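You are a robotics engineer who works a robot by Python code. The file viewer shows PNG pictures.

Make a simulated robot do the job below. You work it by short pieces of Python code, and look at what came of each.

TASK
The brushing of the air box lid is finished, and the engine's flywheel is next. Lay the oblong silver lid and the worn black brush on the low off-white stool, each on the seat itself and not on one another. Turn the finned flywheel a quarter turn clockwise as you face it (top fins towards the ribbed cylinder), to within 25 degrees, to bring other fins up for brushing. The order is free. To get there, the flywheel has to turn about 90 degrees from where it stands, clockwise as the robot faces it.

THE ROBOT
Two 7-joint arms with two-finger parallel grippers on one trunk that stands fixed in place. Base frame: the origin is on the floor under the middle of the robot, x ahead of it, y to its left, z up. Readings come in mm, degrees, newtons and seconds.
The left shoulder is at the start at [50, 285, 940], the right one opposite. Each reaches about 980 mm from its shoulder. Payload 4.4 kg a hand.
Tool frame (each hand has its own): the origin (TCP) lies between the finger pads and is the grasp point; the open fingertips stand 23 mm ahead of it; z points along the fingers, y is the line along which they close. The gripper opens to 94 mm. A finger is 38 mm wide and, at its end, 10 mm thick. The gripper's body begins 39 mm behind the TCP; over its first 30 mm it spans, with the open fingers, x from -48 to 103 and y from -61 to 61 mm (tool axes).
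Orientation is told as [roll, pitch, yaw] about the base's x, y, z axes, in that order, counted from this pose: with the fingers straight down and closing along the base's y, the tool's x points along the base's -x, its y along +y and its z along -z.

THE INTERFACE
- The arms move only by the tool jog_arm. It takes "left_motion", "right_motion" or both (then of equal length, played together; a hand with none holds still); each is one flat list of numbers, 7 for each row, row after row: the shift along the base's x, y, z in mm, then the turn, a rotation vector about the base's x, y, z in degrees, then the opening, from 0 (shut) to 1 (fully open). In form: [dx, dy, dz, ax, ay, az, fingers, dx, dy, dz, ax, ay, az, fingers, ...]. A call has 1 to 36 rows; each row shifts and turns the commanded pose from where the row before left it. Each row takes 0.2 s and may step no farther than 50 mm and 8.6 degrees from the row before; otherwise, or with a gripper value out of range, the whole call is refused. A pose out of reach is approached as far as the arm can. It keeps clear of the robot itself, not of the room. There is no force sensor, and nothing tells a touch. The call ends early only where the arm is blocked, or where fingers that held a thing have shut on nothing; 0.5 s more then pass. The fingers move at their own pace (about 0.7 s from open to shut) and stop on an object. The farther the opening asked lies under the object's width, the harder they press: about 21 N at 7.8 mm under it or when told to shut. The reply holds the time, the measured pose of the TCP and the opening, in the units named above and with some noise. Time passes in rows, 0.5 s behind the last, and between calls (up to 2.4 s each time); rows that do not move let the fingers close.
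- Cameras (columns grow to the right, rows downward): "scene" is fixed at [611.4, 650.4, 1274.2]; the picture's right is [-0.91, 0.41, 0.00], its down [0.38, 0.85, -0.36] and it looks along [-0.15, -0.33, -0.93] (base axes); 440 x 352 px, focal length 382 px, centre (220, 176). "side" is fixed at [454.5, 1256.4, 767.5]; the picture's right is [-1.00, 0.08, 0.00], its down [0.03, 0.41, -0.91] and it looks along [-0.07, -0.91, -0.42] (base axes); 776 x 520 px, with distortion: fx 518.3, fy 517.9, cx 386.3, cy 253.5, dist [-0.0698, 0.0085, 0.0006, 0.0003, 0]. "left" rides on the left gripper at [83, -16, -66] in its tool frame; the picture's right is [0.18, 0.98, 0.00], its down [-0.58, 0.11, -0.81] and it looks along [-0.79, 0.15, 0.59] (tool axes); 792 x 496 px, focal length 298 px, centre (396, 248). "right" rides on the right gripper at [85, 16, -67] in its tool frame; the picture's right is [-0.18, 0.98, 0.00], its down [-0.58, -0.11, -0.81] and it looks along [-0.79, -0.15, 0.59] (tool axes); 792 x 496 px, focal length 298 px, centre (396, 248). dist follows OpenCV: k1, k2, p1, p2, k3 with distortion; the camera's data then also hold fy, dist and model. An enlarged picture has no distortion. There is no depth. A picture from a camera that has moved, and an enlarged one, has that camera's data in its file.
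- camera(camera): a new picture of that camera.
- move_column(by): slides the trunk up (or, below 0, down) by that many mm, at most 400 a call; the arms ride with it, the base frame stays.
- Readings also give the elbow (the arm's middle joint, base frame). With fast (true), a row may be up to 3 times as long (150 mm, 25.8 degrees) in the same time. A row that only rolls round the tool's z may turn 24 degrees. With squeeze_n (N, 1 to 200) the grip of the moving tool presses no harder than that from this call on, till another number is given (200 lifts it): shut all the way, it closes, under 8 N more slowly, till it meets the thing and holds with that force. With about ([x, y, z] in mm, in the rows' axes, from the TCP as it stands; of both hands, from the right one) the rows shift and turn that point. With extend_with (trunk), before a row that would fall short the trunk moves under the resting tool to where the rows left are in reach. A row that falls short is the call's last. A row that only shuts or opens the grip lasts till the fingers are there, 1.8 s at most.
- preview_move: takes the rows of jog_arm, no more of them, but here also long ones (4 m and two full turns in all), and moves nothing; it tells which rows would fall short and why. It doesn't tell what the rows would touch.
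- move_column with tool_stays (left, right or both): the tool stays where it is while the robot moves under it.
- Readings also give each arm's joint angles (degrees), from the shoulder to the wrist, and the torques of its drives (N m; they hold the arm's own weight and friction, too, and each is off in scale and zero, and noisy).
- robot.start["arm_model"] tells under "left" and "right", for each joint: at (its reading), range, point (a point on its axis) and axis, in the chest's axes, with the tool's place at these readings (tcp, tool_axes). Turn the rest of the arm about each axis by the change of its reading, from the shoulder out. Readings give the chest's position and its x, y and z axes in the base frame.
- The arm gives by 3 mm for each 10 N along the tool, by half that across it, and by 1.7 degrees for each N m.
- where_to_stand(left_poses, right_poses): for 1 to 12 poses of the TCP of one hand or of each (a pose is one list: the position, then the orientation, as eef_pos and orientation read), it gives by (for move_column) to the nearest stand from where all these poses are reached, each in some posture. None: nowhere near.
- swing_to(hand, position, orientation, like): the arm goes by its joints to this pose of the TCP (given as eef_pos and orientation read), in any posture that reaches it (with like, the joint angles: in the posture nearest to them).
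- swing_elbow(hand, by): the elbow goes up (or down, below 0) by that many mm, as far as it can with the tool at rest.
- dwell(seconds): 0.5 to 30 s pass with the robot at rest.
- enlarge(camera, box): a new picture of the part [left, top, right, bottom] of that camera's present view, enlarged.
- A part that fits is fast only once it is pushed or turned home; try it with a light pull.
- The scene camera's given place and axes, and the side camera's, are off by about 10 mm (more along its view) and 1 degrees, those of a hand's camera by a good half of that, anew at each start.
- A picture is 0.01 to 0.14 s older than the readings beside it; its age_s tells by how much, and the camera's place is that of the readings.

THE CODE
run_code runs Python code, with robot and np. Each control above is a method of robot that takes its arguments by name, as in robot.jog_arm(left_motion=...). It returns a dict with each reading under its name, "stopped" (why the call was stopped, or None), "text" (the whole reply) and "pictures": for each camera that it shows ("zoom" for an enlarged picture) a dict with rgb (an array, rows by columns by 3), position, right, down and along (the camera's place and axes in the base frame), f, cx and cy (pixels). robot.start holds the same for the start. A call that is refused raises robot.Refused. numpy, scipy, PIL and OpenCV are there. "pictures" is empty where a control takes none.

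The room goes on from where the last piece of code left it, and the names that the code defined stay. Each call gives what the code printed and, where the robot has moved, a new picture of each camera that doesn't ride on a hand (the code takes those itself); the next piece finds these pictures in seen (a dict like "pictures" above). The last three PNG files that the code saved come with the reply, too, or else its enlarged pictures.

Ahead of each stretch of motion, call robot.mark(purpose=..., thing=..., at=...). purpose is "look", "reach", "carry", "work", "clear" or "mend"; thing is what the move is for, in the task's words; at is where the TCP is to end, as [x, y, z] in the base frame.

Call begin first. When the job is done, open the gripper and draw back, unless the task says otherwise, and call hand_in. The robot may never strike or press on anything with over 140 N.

Request:
begin()

```text
The code runs in /workdir/runs/start0.
clock: 0.0
left_eef_pos: [361.8, 412.6, 673.8]
left_orientation: [0.0, 0.1, 0.0]
left_grip_width: 94.3
left_joint angles: [0.5, 73.5, -12.0, 134.9, 70.2, -93.7, 46.1]
left_joint torques: [8.33, 17.38, 7.4, 3.75, 0.01, -0.07, -0.01]
left_elbow: [73.4, 687.7, 817.2]
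right_eef_pos: [502.5, 97.2, 619.7]
right_orientation: [0.1, 0.0, 0.0]
right_grip_width: 94.0
right_joint angles: [66.6, 4.5, -85.3, 89.1, -113.4, 92.2, -96.8]
right_joint torques: [25.19, -2.15, 10.98, 4.12, 0.02, 0.05, -0.09]
right_elbow: [439.2, -296.7, 776.7]
trunk travel left (down, up): [-19.0, 544.0]
chest position: [0.5, -0.4, 938.8]
chest axes: [[1.0, 0.0, 0.0], [0.0, 1.0, 0.0], [0.0, 0.0, 1.0]]
at 0 s; pictures: scene, side
```

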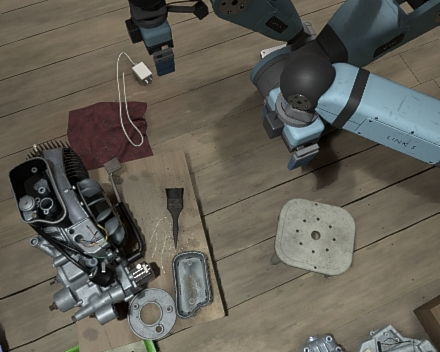

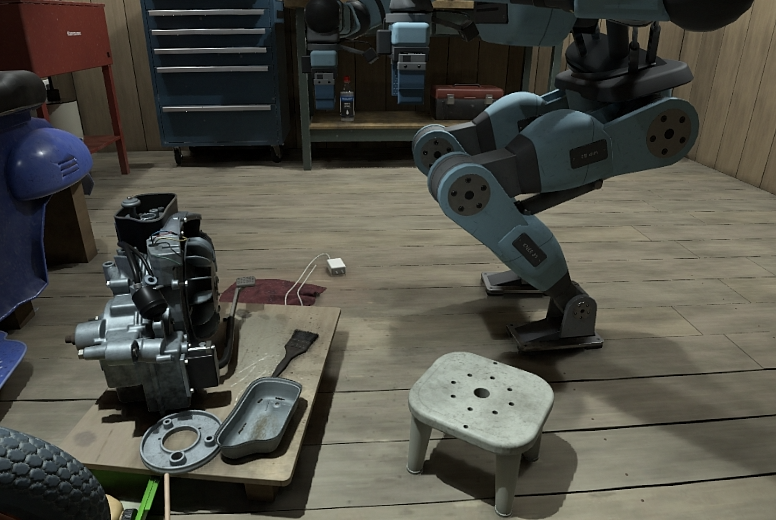

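```python
from PIL import Image
import json
print(robot.start.keys())
print(robot.start['arm_model'])
for k,p in robot.start['pictures'].items():
    print(k,{a:b for a,b in p.items() if a!='rgb'})
def sv(p,n): Image.fromarray(np.asarray(p['rgb']).astype(np.uint8)).save(n)
r=robot.camera(camera='left'); L0=r['pictures']['left']; sv(L0,'l0.png')
r=robot.camera(camera='right'); R0=r['pictures']['right']; sv(R0,'r0.png')
r=robot.enlarge(camera='scene',box=[0,130,240,352]); Z1=r['pictures']['zoom']; sv(Z1,'z1.png')
for p in (L0,R0,Z1): print({a:b for a,b in p.items() if a!='rgb'}, p['rgb'].shape)
```

```text
dict_keys(['stopped', 'text', 'clock', 'left_eef_pos', 'left_orientation', 'left_grip_width', 'left_joint angles', 'left_joint torques', 'left_elbow', 'right_eef_pos', 'right_orientation', 'right_grip_width', 'right_joint angles', 'right_joint torques', 'right_elbow', 'trunk travel left (down, up)', 'chest position', 'chest axes', 'pictures', 'arm_model'])
{'left': {'at': [0.46, 73.5, -12.04, 134.89, 70.21, -93.69, 46.11], 'range': [[-66.0, 170.0], [-23.0, 147.0], [-147.0, 147.0], [2.0, 144.0], [-164.0, 164.0], [-115.0, 115.0], [-172.0, 172.0]], 'point': [[50.0, 209.4, 0.0], [50.0, 285.0, 0.0], [50.3, 405.8, -35.8], [70.6, 686.5, -123.1], [173.0, 607.3, -121.6], [361.4, 411.8, -104.2], [361.4, 411.9, -159.2]], 'axis': [[0.0, -1.0, 0.0], [1.0, 0.0, 0.0081], [-0.0023, -0.9588, 0.284], [-0.2011, -0.2777, -0.9394], [-0.6924, 0.7186, -0.0643], [-0.7201, -0.6939, -0.0011], [-0.0007, -0.0008, 1.0]], 'slides': [False, False, False, False, False, False, False], 'tcp': [361.5, 412.0, -266.2], 'tool_axes': [[-1.0, -0.0008, -0.0007], [-0.0008, 1.0, 0.0008], [0.0007, 0.0008, -1.0]]}, 'right': {'at': [66.61, 4.46, -85.28, 89.12, -113.38, 92.22, -96.77], 'range': [[-66.0, 170.0], [-23.0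, 147.0], [-147.0, 147.0], [2.0, 144.0], [-164.0, 164.0], [-115.0, 115.0], [-172.0, 172.0]], 'point': [[50.0, -209.4, 0.0], [50.0, -285.0, 0.0], [165.3, -294.8, -49.9], [436.4, -297.8, -165.4], [469.7, -172.7, -168.3], [501.8, 97.2, -157.8], [501.8, 97.2, -212.8]], 'axis': [[0.0, -1.0, 0.0], [-0.3971, 0.0, -0.9178], [0.915, -0.0778, -0.3958], [0.3898, -0.082, 0.9172], [0.118, 0.9923, 0.0386], [-0.993, 0.118, 0.0], [0.0, -0.0001, -1.0]], 'slides': [False, False, False, False, False, False, False], 'tcp': [501.8, 97.2, -319.8], 'tool_axes': [[-1.0, 0.0001, 0.0], [0.0001, 1.0, -0.0001], [0.0, -0.0001, -1.0]]}}
scene {'position': array([ 611.4,  650.4, 1274.2]), 'right': array([-0.9133,  0.4074,  0.    ]), 'down': array([ 0.3806,  0.8533, -0.3564]), 'along': array([-0.1452, -0.3255, -0.9343]), 'f': 382.2, 'cx': 220.0, 'cy': 176.0, 'age_s': 0.053}
right {'position': array([418. , 114. , 686.9]), 'right': array([0.184 , 0.9829, 0.    ]), 'down': array([ 0.5817, -0.1089,  0.8061]), 'along': array([ 0.7923, -0.1483, -0.5918]), 'f': 297.6, 'cx': 396.0, 'cy': 248.0, 'age_s': 0.032}
left {'position': array([279.9, 397. , 739.6]), 'right': array([-1.856e-01,  9.827e-01,  5.000e-04]), 'down': array([0.5794, 0.109 , 0.8077]), 'along': array([ 0.7936,  0.1502, -0.5896]), 'f': 297.6, 'cx': 396.0, 'cy': 248.0, 'age_s': 0.02}
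side {'position': array([ 454.5, 1256.4,  767.5]), 'right': array([-0.997 ,  0.0778,  0.    ]), 'down': array([ 0.0323,  0.4144, -0.9095]), 'along': array([-0.0707, -0.9068, -0.4156]), 'f': 518.3, 'cx': 386.3, 'cy': 253.5, 'fy': 517.9, 'dist': array([-0.0698,  0.0085,  0.0006,  0.0003,  0.    ]), 'model': 'radial', 'age_s': 0.094}
{'position': array([279.9, 397. , 739.6]), 'right': array([-1.856e-01,  9.827e-01,  5.000e-04]), 'down': array([0.5794, 0.109 , 0.8077]), 'along': array([ 0.7936,  0.1502, -0.5896]), 'f': 297.6, 'cx': 396.0, 'cy': 248.0, 'age_s': 0.02} (496, 792, 3)
{'position': array([418. , 114. , 686.9]), 'right': array([0.184 , 0.9829, 0.    ]), 'down': array([ 0.5817, -0.1089,  0.8061]), 'along': array([ 0.7923, -0.1483, -0.5918]), 'f': 297.6, 'cx': 396.0, 'cy': 248.0, 'age_s': 0.032} (496, 792, 3)
{'position': array([ 611.4,  650.4, 1274.2]), 'right': array([-0.9133,  0.4074,  0.    ]), 'down': array([ 0.3806,  0.8533, -0.3564]), 'along': array([-0.1452, -0.3255, -0.9343]), 'f': 606.0, 'cx': 348.8, 'cy': 72.9, 'age_s': 0.053} (352, 440, 3)
at 0 s; pictures: l0.png, r0.png, z1.png
```

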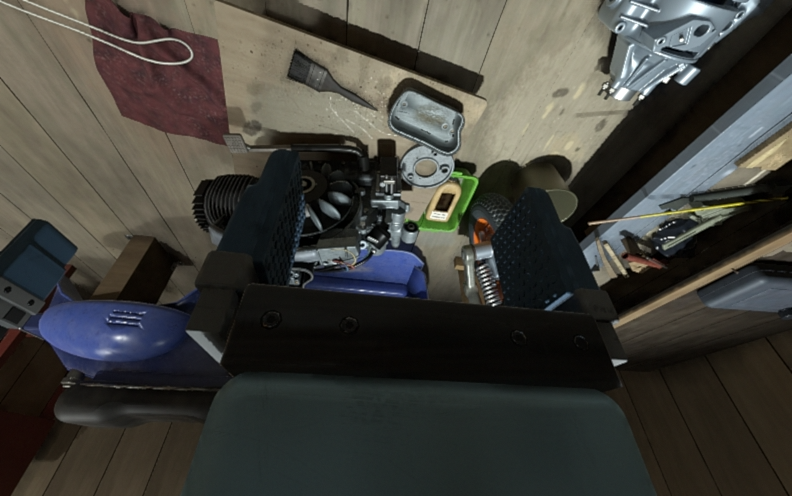

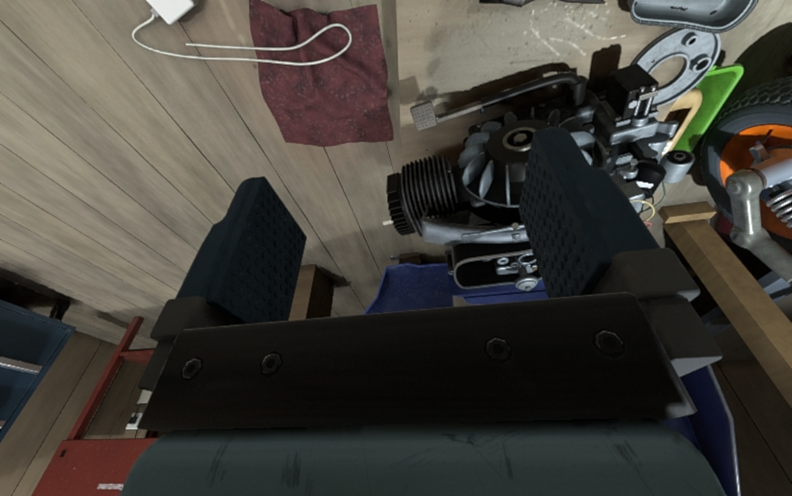

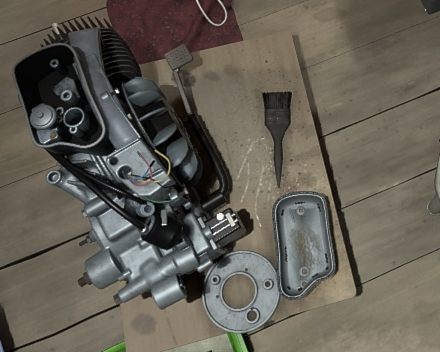

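```python
def zoom(cam,box,name,up=1):
    p=robot.enlarge(camera=cam,box=box)['pictures']['zoom']
    im=Image.fromarray(np.asarray(p['rgb']).astype(np.uint8))
    if up!=1:
        im=im.resize((im.width*up,im.height*up),Image.LANCZOS)
        p=dict(p); p['f']=p['f']*up; p['cx']=(p['cx']+.5)*up-.5; p['cy']=(p['cy']+.5)*up-.5; p['rgb']=np.array(im)
        if 'fy' in p: p['fy']=p['fy']*up
    im.save(name)
    print(name,{a:b for a,b in p.items() if a in('f','cx','cy','fy','dist')}, p['rgb'].shape)
    return p
ZL=zoom('left',[240,110,440,270],'zl.png')
ZR=zoom('right',[400,50,640,250],'zr.png')
ZS=zoom('side',[70,180,370,480],'zs.png')
```

```text
zl.png {'f': 922.5, 'cx': 569.6, 'cy': 427.8} (496, 792, 3)
zr.png {'f': 738.0, 'cx': 88.5, 'cy': 491.0} (496, 792, 3)
zs.png {'f': 864.1, 'cx': 676.0, 'cy': 126.2} (519, 776, 3)
at 0 s; pictures: zl.png, zr.png, zs.png
```

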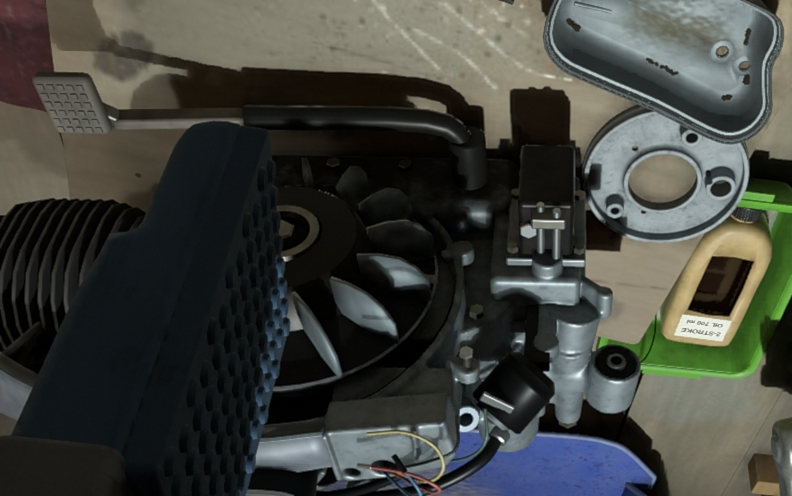

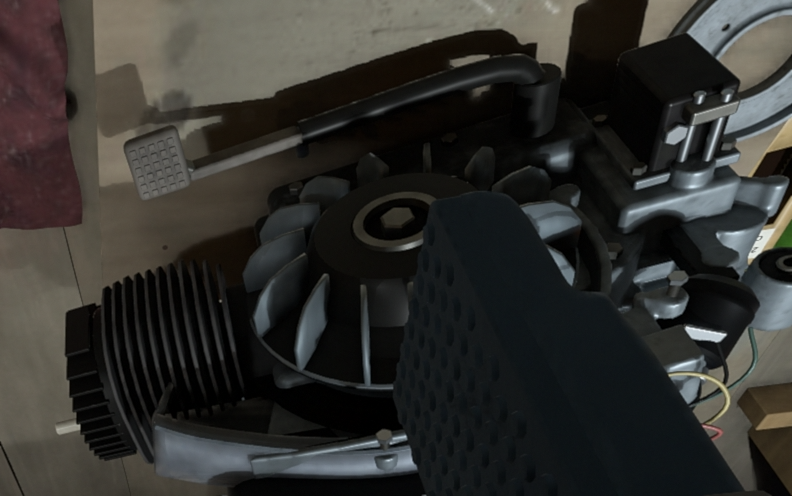

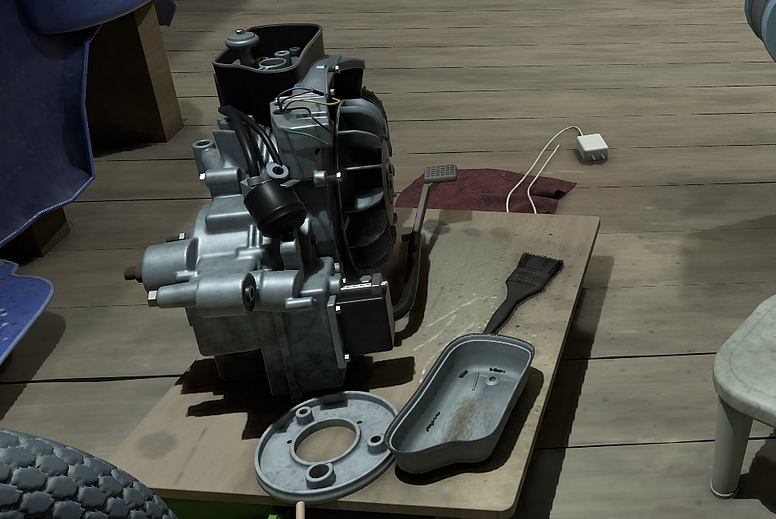

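```python
import cv2
def ray(p,u,v):
    if 'dist' in p and p.get('dist') is not None:
        K=np.array([[p['f'],0,p['cx']],[0,p.get('fy',p['f']),p['cy']],[0,0,1]])
        x,y=cv2.undistortPoints(np.array([[[u,v]]],float),K,np.array(p['dist']))[0,0]
    else:
        x=(u-p['cx'])/p['f']; y=(v-p['cy'])/p.get('fy',p['f'])
    d=x*np.array(p['right'])+y*np.array(p['down'])+np.array(p['along'])
    return np.array(p['position'],float), d/np.linalg.norm(d)
def proj(p,X):
    d=np.array(X,float)-p['position']
    z=d@p['along']; x=d@p['right']/z; y=d@p['down']/z
    if 'dist' in p and p.get('dist') is not None:
        k=p['dist']; r2=x*x+y*y; s=1+k[0]*r2+k[1]*r2*r2
        x,y=x*s+2*k[2]*x*y+k[3]*(r2+2*x*x), y*s+k[2]*(r2+2*y*y)+2*k[3]*x*y
    return np.array([x*p['f']+p['cx'], y*p.get('fy',p['f'])+p['cy']]).T
def tri(*obs):
    A=np.zeros((3,3));b=np.zeros(3);rs=[]
    for p,u,v in obs:
        o,d=ray(p,u,v);M=np.eye(3)-np.outer(d,d);A+=M;b+=M@o;rs.append((o,M))
    X=np.linalg.solve(A,b)
    return X.round(1),[round(float(np.linalg.norm(M@(X-o))),1) for o,M in rs]
def onz(p,u,v,z):
    o,d=ray(p,u,v); return (o+d*(z-o[2])/d[2]).round(1)
A_sc=zoom('scene',[100,175,280,335],'a_sc.png',2)
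A_si=zoom('side',[130,300,370,490],'a_si.png',1)
A_l=zoom('left',[270,30,500,200],'a_l.png',1)
```

```text
a_sc.png {'f': 1681.6, 'cx': 572.5, 'cy': 4.9} (704, 880, 3)
a_si.png {'f': 1361.9, 'cx': 757.1, 'cy': -122.4} (519, 776, 3)
a_l.png {'f': 868.2, 'cx': 428.1, 'cy': 636.0} (496, 792, 3)
at 0 s; pictures: a_sc.png, a_si.png, a_l.png
```

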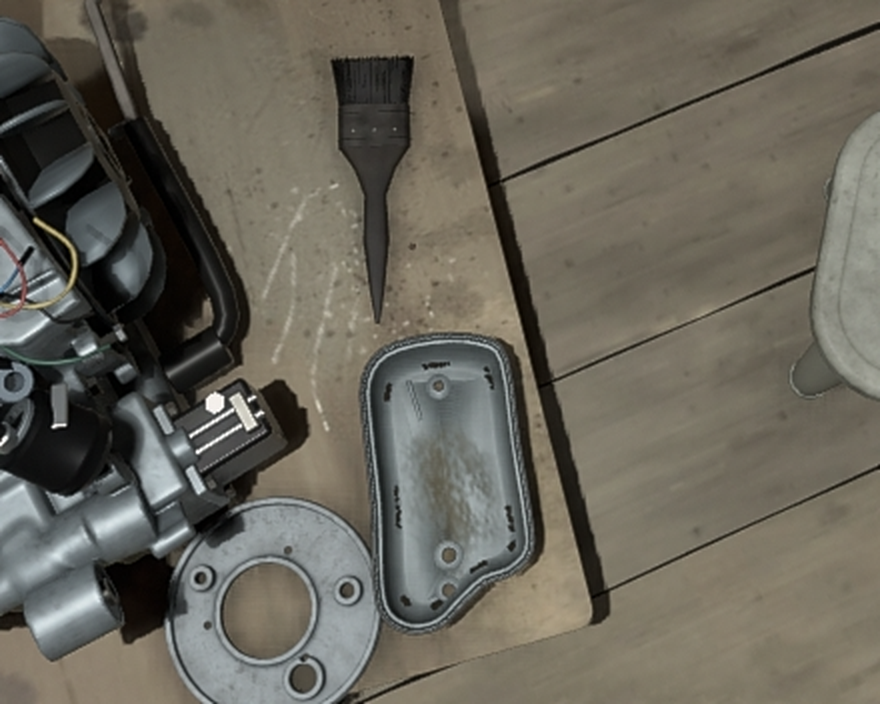

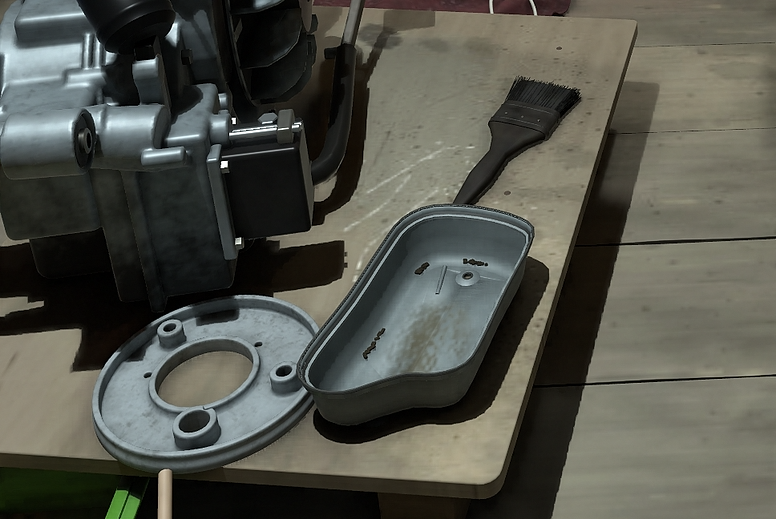

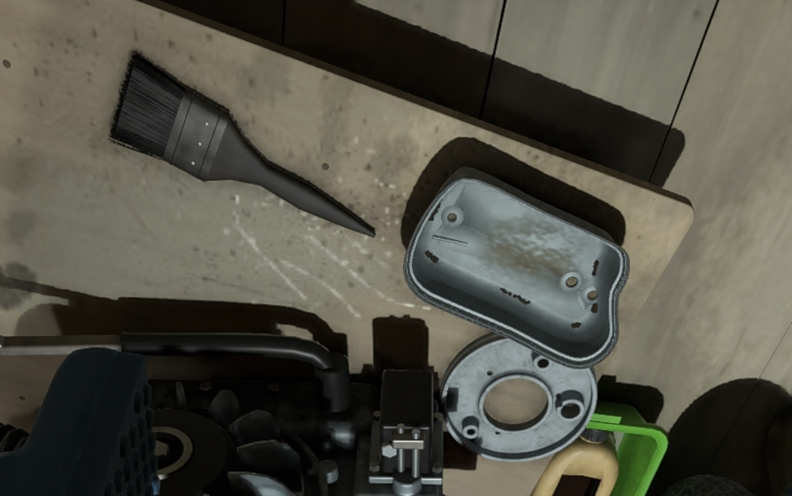

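```python
print('lid hole1',tri((A_sc,438,385),(A_si,468,276),(A_l,452,216)))
print('lid hole1',tri((A_sc,438,385),(A_si,468,276)), tri((A_sc,438,385),(A_l,452,216)),tri((A_si,468,276),(A_l,452,216)))
print('lid hole2',tri((A_sc,449,554),(A_l,572,282)))
print('brush tip',tri((A_sc,378,323),(A_l,375,235)))
print('brush bristle corner a',tri((A_sc,332,59),(A_si,517,77),(A_l,110,140)))
print('brush bristle corner b',tri((A_sc,414,56),(A_si,581,91),(A_l,135,52)))
print('rivet mid',tri((A_sc,374,130),(A_l,199,144)))
print('plate boss a',tri((A_sc,201,577),(A_si,170,327),(A_l,470,432)))
print('plate boss b',tri((A_sc,348,589),(A_si,284,372),(A_l,541,362)))
print('plate boss c',tri((A_sc,304,677),(A_si,196,422),(A_l,569,410)))
print('board corner',tri((A_sc,592,623),(A_si,497,484),(A_l,694,208)))
print('bolt hex',tri((A_sc,215,403),(A_l,389,452),(ZR,677,134)))
S_sc=zoom('scene',[255,180,380,290],'s_sc.png',2)
S_si=zoom('side',[390,335,570,520],'s_si.png',1)
```

```text
lid hole1 (array([613.8, 468.6,  99.3]), [16.5, 11.7, 10.0])
lid hole1 (array([616.5, 454.3,  83.7]), [11.4, 11.4]) (array([621.6, 468.9,  93.8]), [12.1, 12.1]) (array([603.5, 477.8, 107.9]), [3.5, 3.5])
lid hole2 (array([655.9, 574.8,  97.1]), [12.6, 12.6])
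brush tip (array([644.4, 413.2,  97.8]), [11.7, 11.7])
brush bristle corner a (array([598.1, 222.8, 109.2]), [14.9, 11.7, 10.7])
brush bristle corner b (array([541.5, 243.4, 104.7]), [15.4, 11.8, 10.6])
rivet mid (array([597.3, 282.9, 102.5]), [10.6, 10.6])
plate boss a (array([802.1, 523.3, 116.3]), [16.5, 10.1, 11.8])
plate boss b (array([717.6, 567.6, 113.4]), [15.9, 10.4, 10.3])
plate boss c (array([761.9, 606.3, 114.2]), [16.6, 10.6, 11.1])
board corner (array([577.9, 649.3,  92.3]), [17.3, 12.9, 8.3])
bolt hex (array([745.8, 444.6, 216.6]), [15.4, 9.3, 10.9])
s_sc.png {'f': 2446.0, 'cx': -183.5, 'cy': -25.1} (704, 880, 3)
s_si.png {'f': 1401.1, 'cx': 127.9, 'cy': -220.9} (519, 776, 3)
at 0 s; pictures: s_sc.png, s_si.png
```

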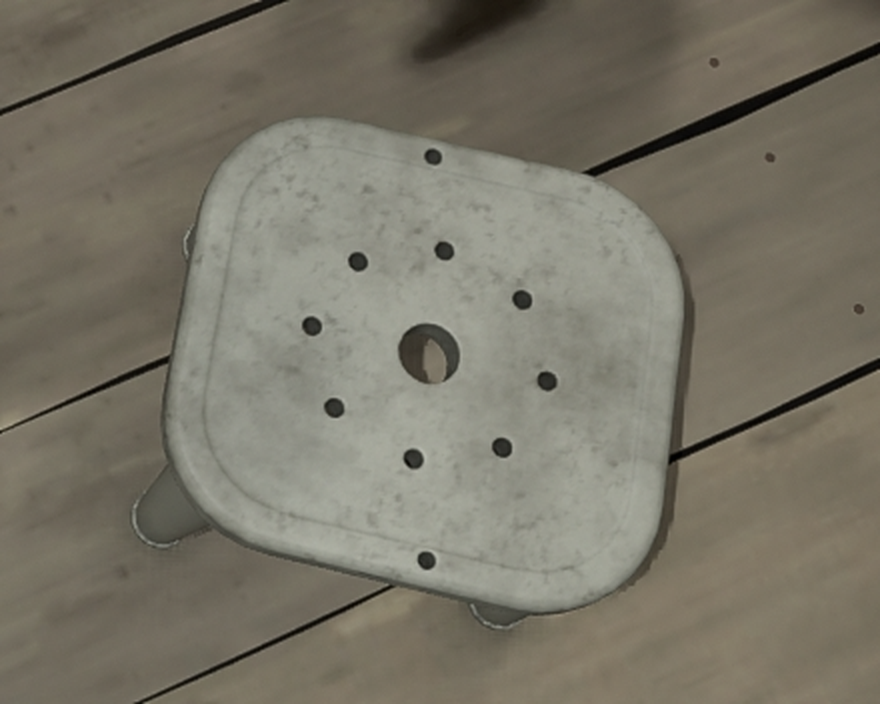

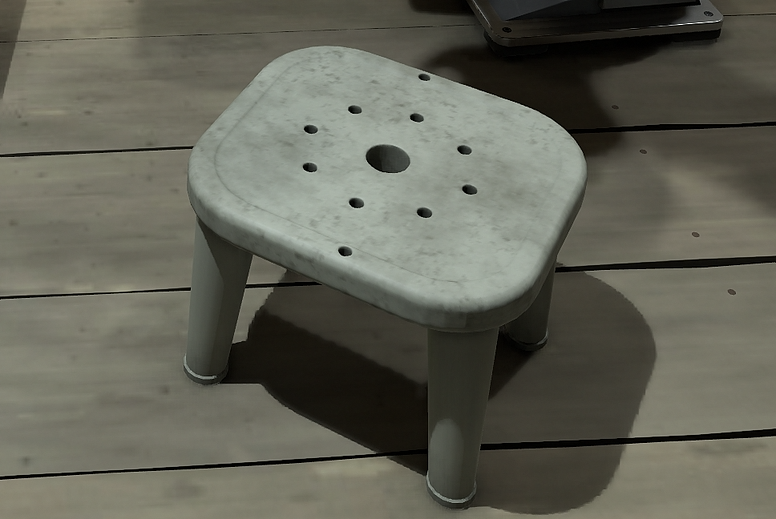

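```python
G_sc=zoom('scene',[100,0,220,100],'g_sc.png',2)
G_sc2=zoom('scene',[250,90,350,180],'g_sc2.png',2)
G_si=zoom('side',[290,10,450,125],'g_si.png',1)
for nm,p in (('sc',G_sc),('sc2',G_sc2),('si',G_si)):
    for h in ('left','right'):
        t=np.array(robot.start[h+'_eef_pos'])
        print(nm,h,[proj(p,t+[0,s*52,-23]).round() for s in(-1,1)])
```

```text
g_sc.png {'f': 2690.6, 'cx': 862.9, 'cy': 1239.5} (704, 880, 3)
g_sc2.png {'f': 2989.4, 'cx': -185.3, 'cy': 673.3} (704, 880, 3)
g_si.png {'f': 2259.1, 'cx': 460.6, 'cy': 1082.9} (519, 776, 3)
sc left [array([1278.,  786.]), array([1466., 1115.])]
sc right [array([395., 233.]), array([516., 485.])]
sc2 left [array([275., 170.]), array([485., 535.])]
sc2 right [array([-705., -445.]), array([-571., -165.])]
si left [array([520., 385.]), array([551., 425.])]
si right [array([185., 414.]), array([178., 446.])]
at 0 s; pictures: g_sc.png, g_sc2.png, g_si.png
```

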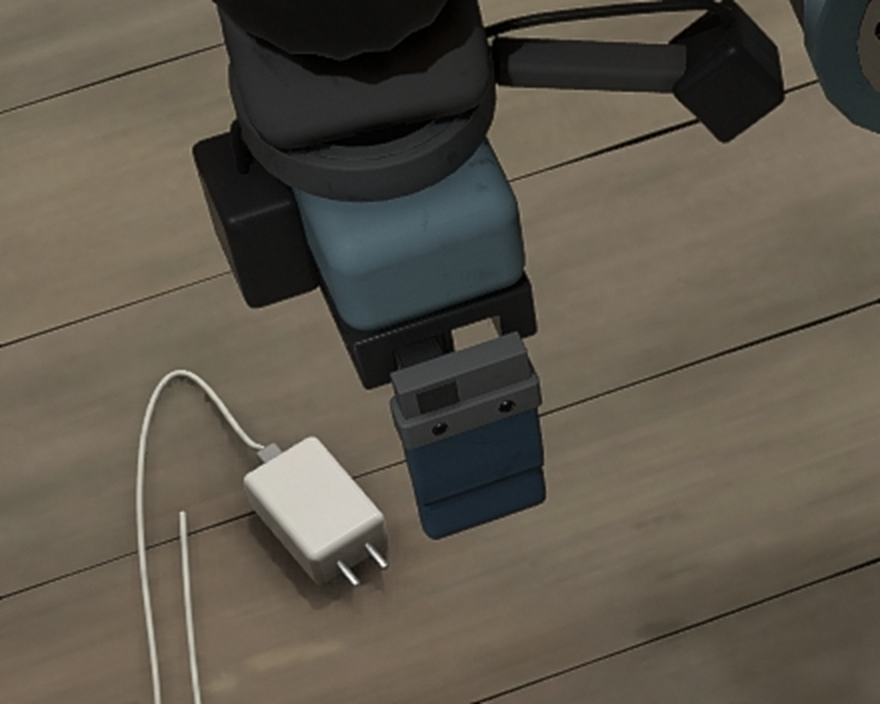

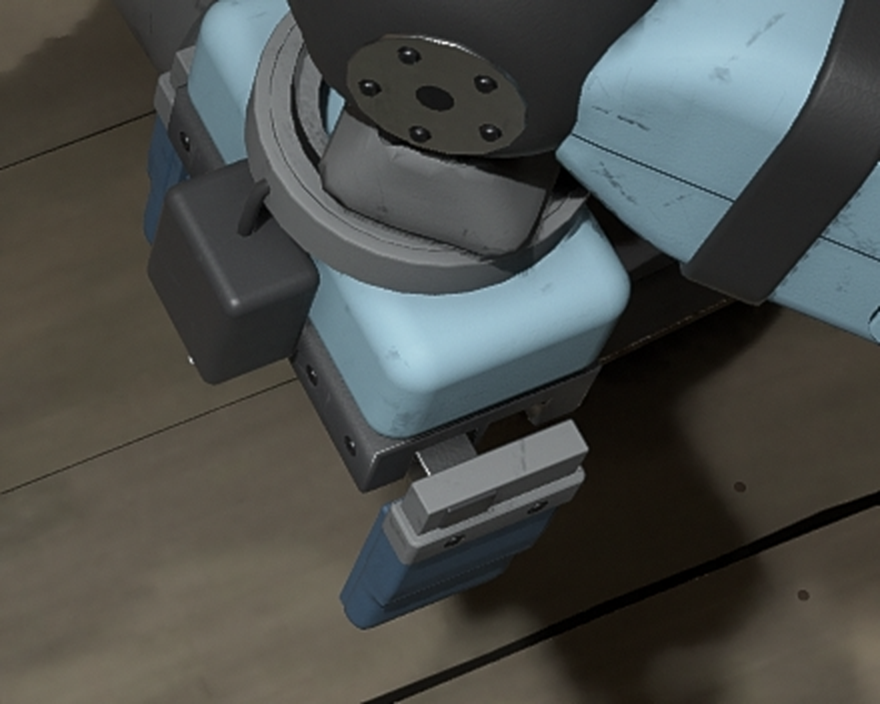

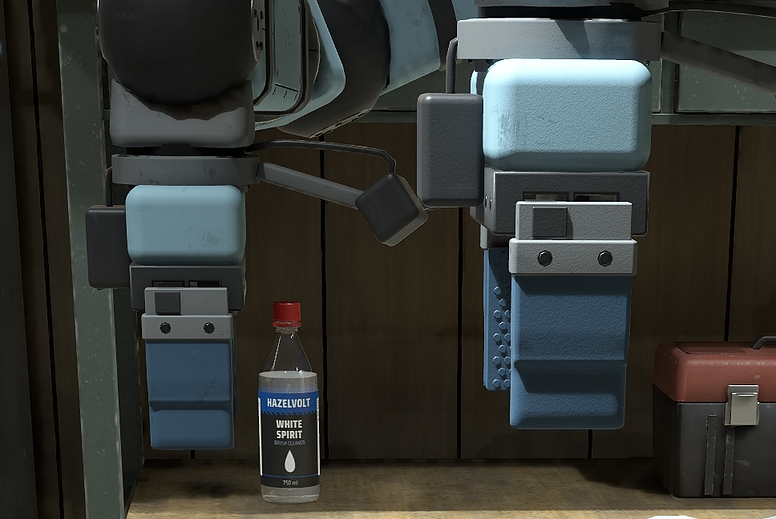

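```python
B_r=zoom('right',[120,0,460,170],'b_r.png',1)
B_si=zoom('side',[210,240,370,340],'b_si.png',1)
B_sc=zoom('scene',[50,70,210,200],'b_sc.png',2)
```

```text
b_r.png {'f': 693.2, 'cx': 642.9, 'cy': 577.7} (496, 792, 3)
b_si.png {'f': 2486.2, 'cx': 854.2, 'cy': 82.9} (519, 776, 3)
b_sc.png {'f': 2069.6, 'cx': 927.9, 'cy': 574.5} (704, 880, 3)
at 0 s; pictures: b_r.png, b_si.png, b_sc.png
```

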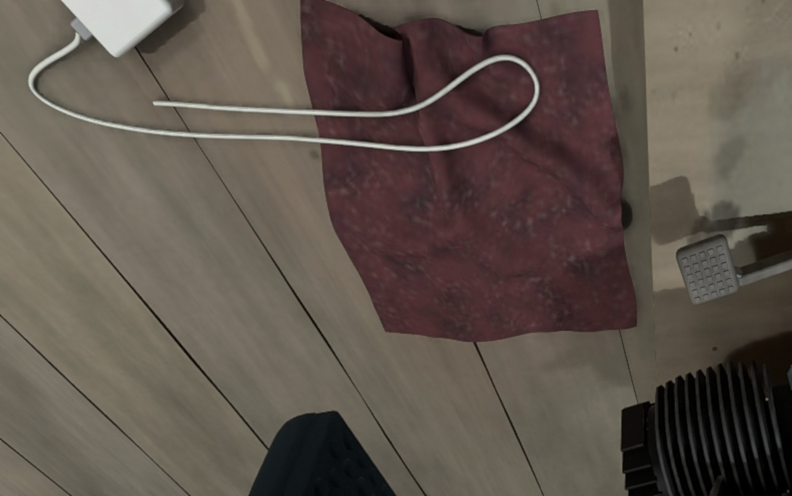

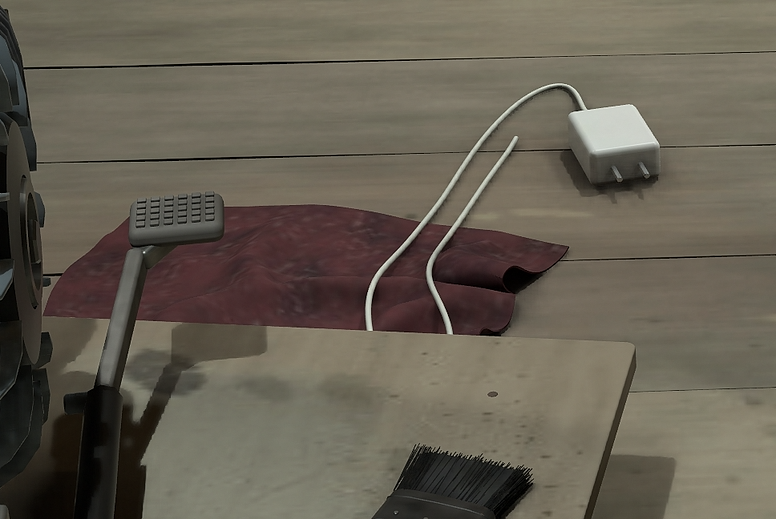

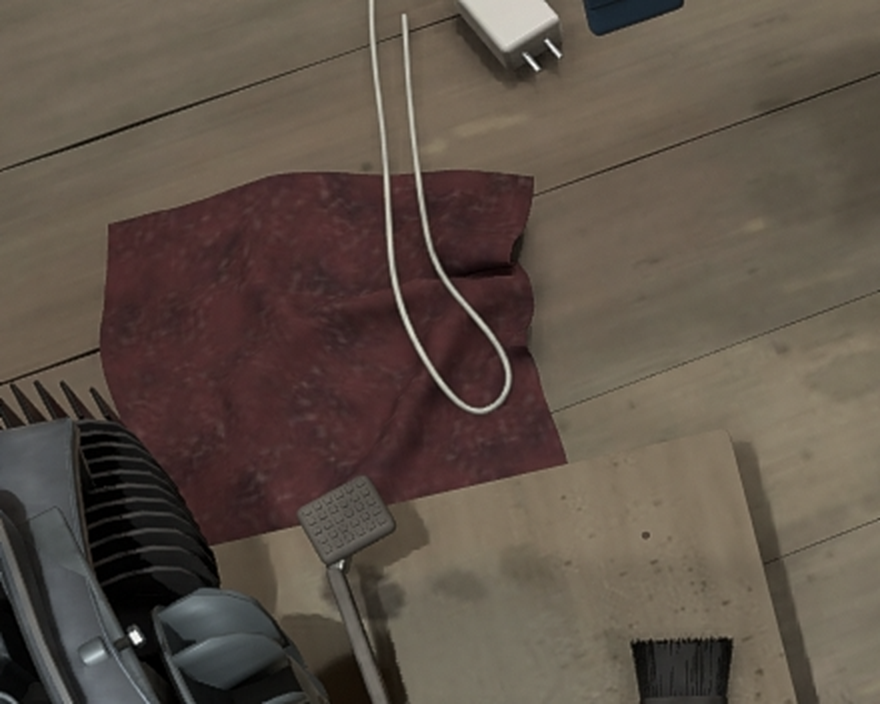

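```python
B_l=zoom('left',[60,0,320,170],'b_l.png',1)
C_r=zoom('right',[560,0,780,140],'c_r.png',1)
F_sc=zoom('scene',[50,160,170,280],'f_sc.png',2)
```

```text
b_l.png {'f': 868.2, 'cx': 997.0, 'cy': 723.6} (496, 792, 3)
c_r.png {'f': 1054.2, 'cx': -574.7, 'cy': 878.6} (496, 792, 3)
f_sc.png {'f': 2242.2, 'cx': 1085.9, 'cy': 94.3} (704, 880, 3)
at 0 s; pictures: b_l.png, c_r.png, f_sc.png
```

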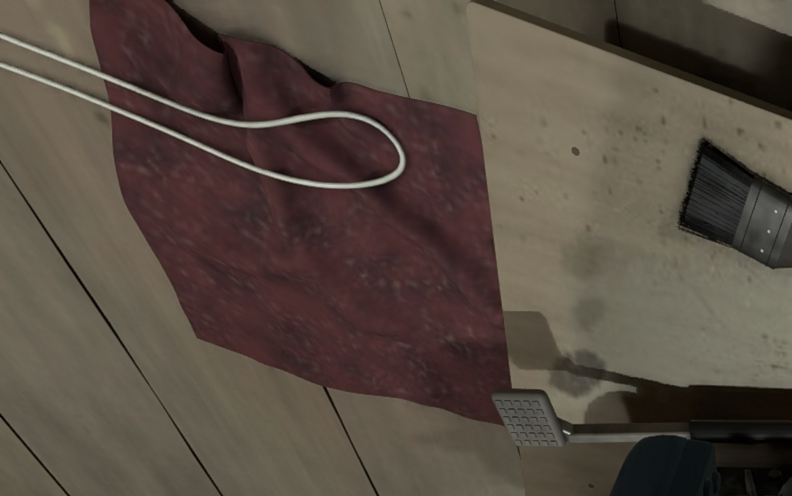

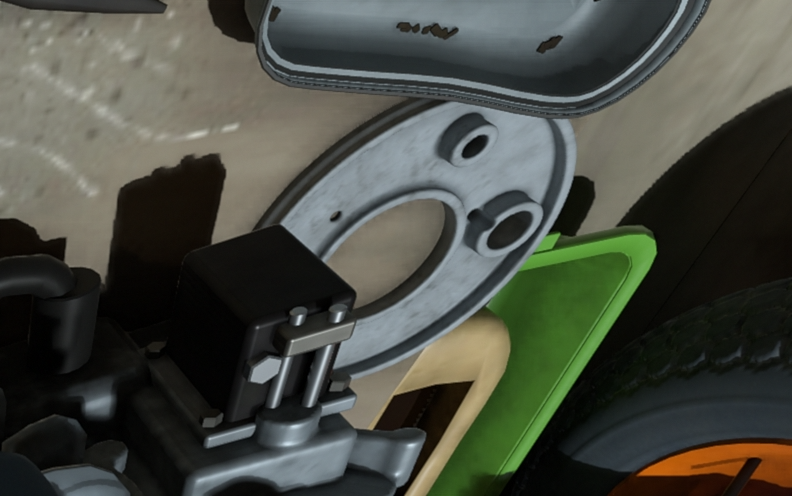

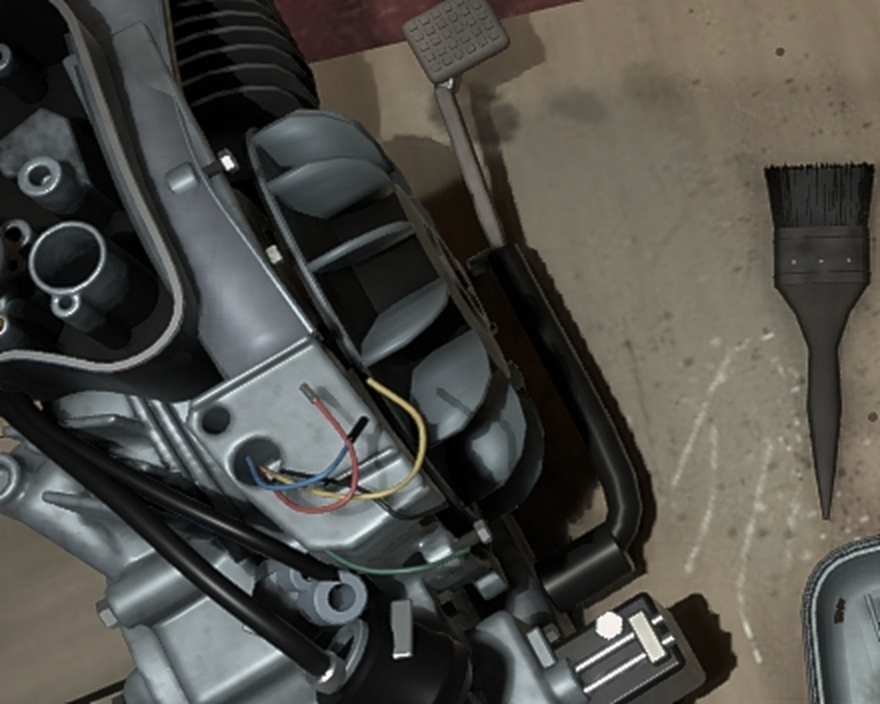

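```python
from scipy.optimize import least_squares
from scipy.spatial.transform import Rotation as Rot
for p in (A_sc,S_sc,G_sc,G_sc2,B_sc,F_sc,Z1): p['cam']='scene'
for p in (A_si,S_si,G_si,B_si,ZS): p['cam']='side'
for p in (A_l,B_l,ZL,L0): p['cam']='left'
for p in (ZR,B_r,C_r,R0): p['cam']='right'
CAMS=['scene','side','left','right']
corr={c:np.zeros(6) for c in CAMS}
def fix(p,c=None):
    c=corr[p['cam']] if c is None else c
    R=np.array([p['right'],p['down'],p['along']]).T
    R2=R@Rot.from_rotvec(np.radians(c[3:])).as_matrix()
    q={k:v for k,v in p.items()}
    q['position']=np.array(p['position'])+R@c[:3]; q['right'],q['down'],q['along']=R2.T
    return q
LM={
'lidh1':[(A_sc,438,385),(A_si,468,276),(A_l,452,216)],
'lidh2':[(A_sc,449,554),(A_l,572,282)],
'btip':[(A_sc,378,323),(A_l,375,234),(C_r,166,7)],
'rivet':[(A_sc,374,130),(A_l,199,144)],
'pa':[(A_sc,201,577),(A_si,170,327),(A_l,470,432)],
'pb':[(A_sc,348,589),(A_si,284,372),(A_l,541,362),(C_r,475,146)],
'pc':[(A_sc,304,677),(A_si,196,422),(A_l,569,410),(C_r,509,229)],
'ph':[(A_sc,288,549),(A_si,258,344),(A_l,490,374),(C_r,336,216)],
'hex':[(A_sc,215,403),(A_l,389,452),(C_r,264,370)],
'nail1':[(B_sc,646,535),(B_si,492,394),(B_l,575,151)],
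'nail2':[(A_sc,412,246),(A_si,509,192),(A_l,325,166)],
'cable':[(G_sc,182,513),(B_si,516,138),(B_r,154,103)],
'pedal':[(B_sc,347,519),(B_si,176,209),(B_l,526,420),(B_r,706,270)],
'cloth1':[(B_sc,109,224),(B_l,197,337),(B_r,386,331)],
'cloth2':[(B_sc,533,177),(B_si,569,246)],
'prong1':[(G_sc,356,583),(B_si,620,180)],
'prong2':[(G_sc,385,566),(B_si,647,176)],
'st_c':[(S_sc,429,353),(S_si,388,158)],
'st_1':[(S_sc,433,157),(S_si,424,77)],
'st_2':[(S_sc,427,560),(S_si,345,251)],
'st_3':[(S_sc,444,250),(S_si,416,118)],
'st_4':[(S_sc,547,381),(S_si,469,189)],
'st_5':[(S_sc,312,326),(S_si,311,129)],
'st_6':[(S_sc,413,459),(S_si,356,203)],
'fn1':[(S_sc,714,62),(S_si,615,106)],
'fn2':[(S_sc,770,157),(S_si,643,151)],
'fn3':[(S_sc,859,309),(S_si,696,234)],
}
ZFIX={'fn1':0,'fn2':0,'fn3':0}
tl=np.array(robot.start['left_eef_pos']);tr=np.array(robot.start['right_eef_pos'])
KN=[] # (pic,u,v,X,sigma)
def solve():
    names=list(LM)
    X0=np.array([tri(*[(fix(p),u,v) for p,u,v in LM[n]])[0] for n in names])
    def res(x,verbose=False):
        cs={c:x[6*i:6*i+6] for i,c in enumerate(CAMS)}
        a,b,c=x[24:27]; X=x[27:].reshape(-1,3)
        cache={}
        def F(p):
            if id(p) not in cache: cache[id(p)]=fix(p,cs[p['cam']])
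            return cache[id(p)]
        r=[]
        def ob(p,u,v,Xp,s,n=''):
            q=F(p); dist=(Xp-q['position'])@q['along']
            e=(proj(q,Xp)-[u,v])/q['f']*dist
            if verbose and np.abs(e).max()>1.5*s: print(n,p['cam'],e.round(1))
            r.extend(e/s)
        for n,Xp in zip(names,X):
            for p,u,v in LM[n]: ob(p,u,v,Xp,1.0 if p['cam'] in('left','right') else .7,n)
            if n in ZFIX: r.append((Xp[2]-ZFIX[n])/1.)
        for t,obs in ((tr,[(G_si,165,328,209,328,192,449),(G_sc,439,429,506,406,489,521)]),(tl,[(G_si,544,258,605,258,567,429),(G_sc2,454,540,538,507,430,603)])):
            for p,u1,v1,u2,v2,u3,v3 in obs:
                ob(p,u1,v1,t+[a,b,c],.8,'scr');ob(p,u2,v2,t+[-a,b,c],.8,'scr');ob(p,u3,v3,t+[0,56,-22.5],1.5,'tip')
        for p,u,v,Xk,s in KN: ob(p,u,v,np.array(Xk),s,'kn')
        for cn in CAMS:
            k=1 if cn in('scene','side') else .55
            r.extend(cs[cn]/(np.array([6,6,10,.6,.6,.6])*k))
        return np.array(r)
    x0=np.r_[np.concatenate([corr[c] for c in CAMS]),10,65,30,X0.ravel()]
    s=least_squares(res,x0,loss='soft_l1',f_scale=2)
    res(s.x,True)
    for i,c in enumerate(CAMS): corr[c]=s.x[6*i:6*i+6]; print(c,corr[c].round(2))
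    print(s.x[24:27].round(1),'cost',s.cost)
    cov=np.linalg.inv(s.jac.T@s.jac); sd=np.sqrt(np.diag(cov))[27:].reshape(-1,3)
    P=dict(zip(names,s.x[27:].reshape(-1,3)))
    for n,d in zip(names,sd): print(n,P[n].round(1),d.round(1))
    return P
P=solve()
```

```text
lidh1 scene [-0.4  1.6]
btip left [0.  1.6]
pa side [3.9 0.4]
pa left [-0.3  1.7]
pb scene [-1.4  1.1]
pb side [ 3.4 -0.3]
pc scene [-1.2  0.1]
pc side [3.7 0.5]
ph scene [-0.2  1.2]
ph side [3.3 0.1]
hex scene [-1.8 -0. ]
hex right [ 1.7 -1.2]
nail1 left [ 0.9 -2.9]
nail2 left [-0.7 -1.9]
cable scene [ 0.1 -2.9]
cable right [ 5.3 -0.3]
pedal scene [-1.1  1. ]
cloth1 right [-2.4  0.1]
cloth2 side [-1.1  0.2]
prong1 side [-1.1  0.2]
st_c scene [ 1.1 -0.4]
st_c side [-1.3  0.3]
st_1 scene [ 1.4 -0.5]
st_1 side [-1.6  0.3]
st_3 side [-1.1  0.3]
st_4 scene [ 1.4 -0.5]
st_4 side [-1.6  0.3]
fn1 scene [-15.7  -0.2]
fn1 side [2.6 0.7]
fn2 scene [-17.1  -0.4]
fn2 side [2.2 1.1]
fn3 scene [-16.5  -0.5]
fn3 side [2.  1.1]
scr side [1.5 0.3]
tip side [ -1.9 -62. ]
scr scene [ 4.8 17.3]
scr scene [ 4.  16.3]
tip scene [ 5.3 -3.2]
scr side [-4.2 -0.8]
scr side [-5.3 -2. ]
tip side [  0.4 -65.2]
scr scene [-9.6 -0.5]
scr scene [-9.9 -1.4]
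tip scene [14.8 -5.1]
scene [ 27.2  -33.95  10.32  -2.02  -2.11   1.27]
side [-2.129e+01  5.503e+01 -2.507e+01 -9.200e-01  1.000e-02  2.930e+00]
left [-27.84 -37.19  20.27  -0.47  -1.85   0.68]
right [-33.39 -28.03  54.02  -0.85  -1.83   0.95]
[ 10.5  37.6 -28. ] cost 770.3875935635688
lidh1 [657.4 439.9 -10.3] [4.8 4.9 5.9]
lidh2 [695.5 554.3  -1.7] [4.9 4.9 7.1]
btip [678.6 379.2   1.4] [4.6 4.8 6.5]
rivet [624.5 238.7   4.4] [4.5 5.1 6.3]
pa [862.9 495.6  17.4] [4.7 4.6 7.3]
pb [771.2 546.9  12.2] [4.8 4.8 6.8]
pc [820.7 587.6  13.9] [4.9 4.8 7.1]
ph [ 8.017e+02  5.030e+02 -3.000e-01] [4.8 4.7 6.9]
hex [788.8 408.  138.4] [3.9 4.2 6.6]
nail1 [598.5  96.5 -20.9] [4.7 5.6 4.8]
nail2 [633.8 332.8 -14.4] [4.7 4.9 5.4]
cable [ 608.8 -446.6 -130.1] [ 5.9 12.   6.4]
pedal [761.2  53.1  90.7] [3.7 5.5 5.7]
cloth1 [ 880.2 -357.7 -117.4] [5.9 8.9 6.5]
cloth2 [ 567.7 -258.2 -126. ] [5.7 9.4 5.5]
prong1 [ 529.8 -342.6 -120.6] [ 5.9 10.4  5.6]
prong2 [ 509.7 -346.3 -121.1] [ 6.  10.4  5.5]
st_c [250.4 538.5  49.6] [5.2 5.5 3.1]
st_1 [198.6 450.9  47.5] [5.3 5.5 2.7]
st_2 [302.1 626.4  54.5] [5.1 5.6 3.6]
st_3 [217.3 495.5  46.3] [5.3 5.5 2.9]
st_4 [203.7 575.1  47.3] [5.4 5.7 3. ]
st_5 [297.4 502.2  52. ] [5.  5.3 3.3]
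st_6 [283.7 581.   51.3] [5.2 5.5 3.4]
fn1 [ 39.7 454.8   2.3] [6.3 6.2 1.7]
fn2 [ 43.  511.8   5.2] [6.2 6.2 2.5]
fn3 [ 45.  600.6   7.2] [6.2 6.4 2.7]
at 0 s; pictures: none, as the robot has not moved
```

```python
corr={c:np.zeros(6) for c in CAMS}
for n in LM: print(n,tri(*LM[n]))
for uv in [(714,62),(770,157),(859,309)]: print(onz(S_sc,*uv,0))
for uv in [(615,106),(643,151),(696,234),(732,292)]: print(onz(S_si,*uv,0))
```

```text
lidh1 (array([613.8, 468.6,  99.3]), [16.5, 11.7, 10.0])
lidh2 (array([655.9, 574.8,  97.1]), [12.6, 12.6])
btip (array([638.7, 413.2,  93.1]), [15.9, 10.4, 12.1])
rivet (array([597.3, 282.9, 102.5]), [10.6, 10.6])
pa (array([802.1, 523.3, 116.3]), [16.5, 10.1, 11.8])
pb (array([714.3, 568. , 112. ]), [19.0, 7.1, 9.7, 10.2])
pc (array([758.7, 606.7, 112.6]), [19.8, 7.2, 10.3, 10.5])
ph (array([742.9, 528.5,  99.8]), [19.5, 7.4, 12.1, 10.4])
hex (array([746.2, 444.5, 216.2]), [15.2, 9.5, 10.5])
nail1 (array([566.1, 157.5,  97. ]), [14.3, 12.0, 10.5])
nail2 (array([594.2, 371.3,  98. ]), [16.2, 12.8, 9.8])
cable (array([ 578.3, -353.9,   -6. ]), [7.6, 7.5, 2.7])
pedal (array([719.8, 112.5, 181.6]), [13.1, 9.5, 14.9, 8.6])
cloth1 (array([ 836.2, -260.9,  -12.7]), [15.0, 18.8, 6.6])
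cloth2 (array([ 537.6, -191.6,   -8.7]), [8.6, 8.6])
prong1 (array([ 504.1, -270. ,   -1. ]), [8.1, 8.1])
prong2 (array([ 4.855e+02, -2.735e+02, -4.000e-01]), [7.9, 7.9])
st_c (array([243.4, 547.8, 163.2]), [13.6, 13.6])
st_1 (array([196.8, 466.7, 164.5]), [13.0, 13.0])
st_2 (array([289.9, 629.1, 164.4]), [13.9, 13.9])
st_3 (array([213.5, 508.1, 162.4]), [13.0, 13.0])
st_4 (array([200.4, 581.7, 164. ]), [13.8, 13.8])
st_5 (array([286.8, 514.3, 162.8]), [13.3, 13.3])
st_6 (array([273.5, 587.2, 162.8]), [13.7, 13.7])
fn1 (array([ 49.4, 476.4, 141.1]), [3.2, 3.2])
fn2 (array([ 52. , 529.4, 144.7]), [3.2, 3.2])
fn3 (array([ 53.4, 610.4, 146.3]), [4.0, 4.0])
[-16.6 454.5   0. ]
[-15.7 513.6   0. ]
[-14.  604.6   0. ]
[-46.5 299.1   0. ]
[-46.3 359.    0. ]
[-46.9 456.7   0. ]
[-46.6 516.6   0. ]
at 0 s; pictures: none, as the robot has not moved
```

```python
LM['fn1']=[(S_sc,714,62),(S_si,696,234)];LM['fn2']=[(S_sc,770,157),(S_si,732,292)];del LM['fn3']
P=solve()
```

```text
nail2 side [-1.1 -0.1]
pedal scene [-0.1 -1.1]
pedal right [0.9 1.6]
scene [  8.35 -11.    -6.32  -0.18   0.41  -1.08]
side [-2.74  1.44  0.48  0.18 -0.12 -0.35]
left [ -3.57  -0.62 -14.85   0.24  -0.69  -0.31]
right [ 1.9   1.47  3.16 -0.02 -0.34  0.18]
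[10.1 61.4 32.8] cost 22.95749840304691
lidh1 [606.1 463.4  94.3] [1.9 2.  2.3]
lidh2 [640.7 570.4  95.6] [2.  2.1 3.2]
btip [629.1 407.7  98.8] [1.9 1.9 2.7]
rivet [582.  276.6 105.6] [1.8 2.  3. ]
pa [795.8 520.4 110.9] [1.9 1.9 2.8]
pb [710.  565.3 109.4] [1.9 2.  2.6]
pc [754.6 604.3 109.5] [2.  2.  2.7]
ph [738.7 525.3  97.1] [1.9 1.9 2.6]
hex [736.7 438.8 220.4] [1.6 1.6 2.5]
nail1 [559.3 147.1  91.6] [1.8 2.2 1.9]
nail2 [586.7 364.5  92.7] [1.9 2.  2.1]
cable [ 576.2 -344.8    2.2] [2.4 4.3 2.8]
pedal [715.8 107.9 182.4] [1.5 2.  2.1]
cloth1 [ 820.3 -255.6    5.3] [2.4 3.4 3.6]
cloth2 [ 533.8 -179.3    2.3] [2.3 3.6 2.5]
prong1 [ 501.4 -257.5   10.1] [2.3 4.  2.6]
prong2 [ 483.  -261.4   10.6] [2.4 4.1 2.6]
st_c [233.8 546.9 169.6] [2.1 2.4 1.6]
st_1 [187.8 464.5 170.4] [2.1 2.4 1.5]
st_2 [279.8 629.4 171.4] [2.  2.4 1.8]
st_3 [204.1 506.4 168.5] [2.1 2.4 1.6]
st_4 [190.1 579.7 169.9] [2.2 2.5 1.6]
st_5 [277.8 514.4 169.5] [2.  2.3 1.7]
st_6 [263.7 587.1 169.5] [2.  2.4 1.7]
fn1 [-46.3 449.2   0. ] [3.1 3.3 0.9]
fn2 [-4.640e+01  5.091e+02 -2.000e-01] [3.1 3.3 0.9]
at 0 s; pictures: none, as the robot has not moved
```

```python
def T(*obs): return tri(*[(fix(p),u,v) for p,u,v in obs])
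def ortho(p,z,x0,x1,y0,y1,s=3,grid=20):
    # picture: up = +x, left = +y
    xs=np.arange(x1,x0,-1/s); ys=np.arange(y1,y0,-1/s)
    XX,YY=np.meshgrid(xs,ys,indexing='ij')
    uv=proj(fix(p),np.c_[XX.ravel(),YY.ravel(),np.full(XX.size,z)]).astype(np.float32)
    im=cv2.remap(np.asarray(p['rgb']).astype(np.uint8),uv[:,0].reshape(XX.shape),uv[:,1].reshape(XX.shape),cv2.INTER_CUBIC)
    im=(255*(im/255.)**.7).astype(np.uint8)
    ov=im.copy()
    for x in range(int(np.ceil(x0/grid)*grid),x1,grid):
        r=int((x1-x)*s); cv2.line(ov,(0,r),(im.shape[1],r),(255,255,0),1)
    for y in range(int(np.ceil(y0/grid)*grid),y1,grid):
        c=int((y1-y)*s); cv2.line(ov,(c,0),(c,im.shape[0]),(255,255,0),1)
    im=cv2.addWeighted(im,.75,ov,.25,0)
    for x in range(int(np.ceil(x0/grid)*grid),x1,grid): cv2.putText(im,str(x),(0,int((x1-x)*s)),0,.4,(255,255,0),1)
    for y in range(int(np.ceil(y0/grid)*grid),y1,grid): cv2.putText(im,str(y),(int((y1-y)*s)-12,12),0,.4,(255,255,0),1)
    return im
ims=[]
for z in (130,140):
    ims.append(np.vstack([ortho(p,z,540,720,410,640,2.5) for p in (A_sc,A_si,A_l)]))
Image.fromarray(np.hstack(ims)).save('o1.png')
Image.fromarray(np.hstack([ortho(p,170,70,400,390,710,2) for p in (S_sc,S_si)])).save('o2.png')
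Image.fromarray(np.vstack([ortho(p,102,510,660,200,430,3) for p in (A_sc,A_si,A_l)])).save('o3.png')
```

```text
at 0 s; pictures: o1.png, o2.png, o3.png
```

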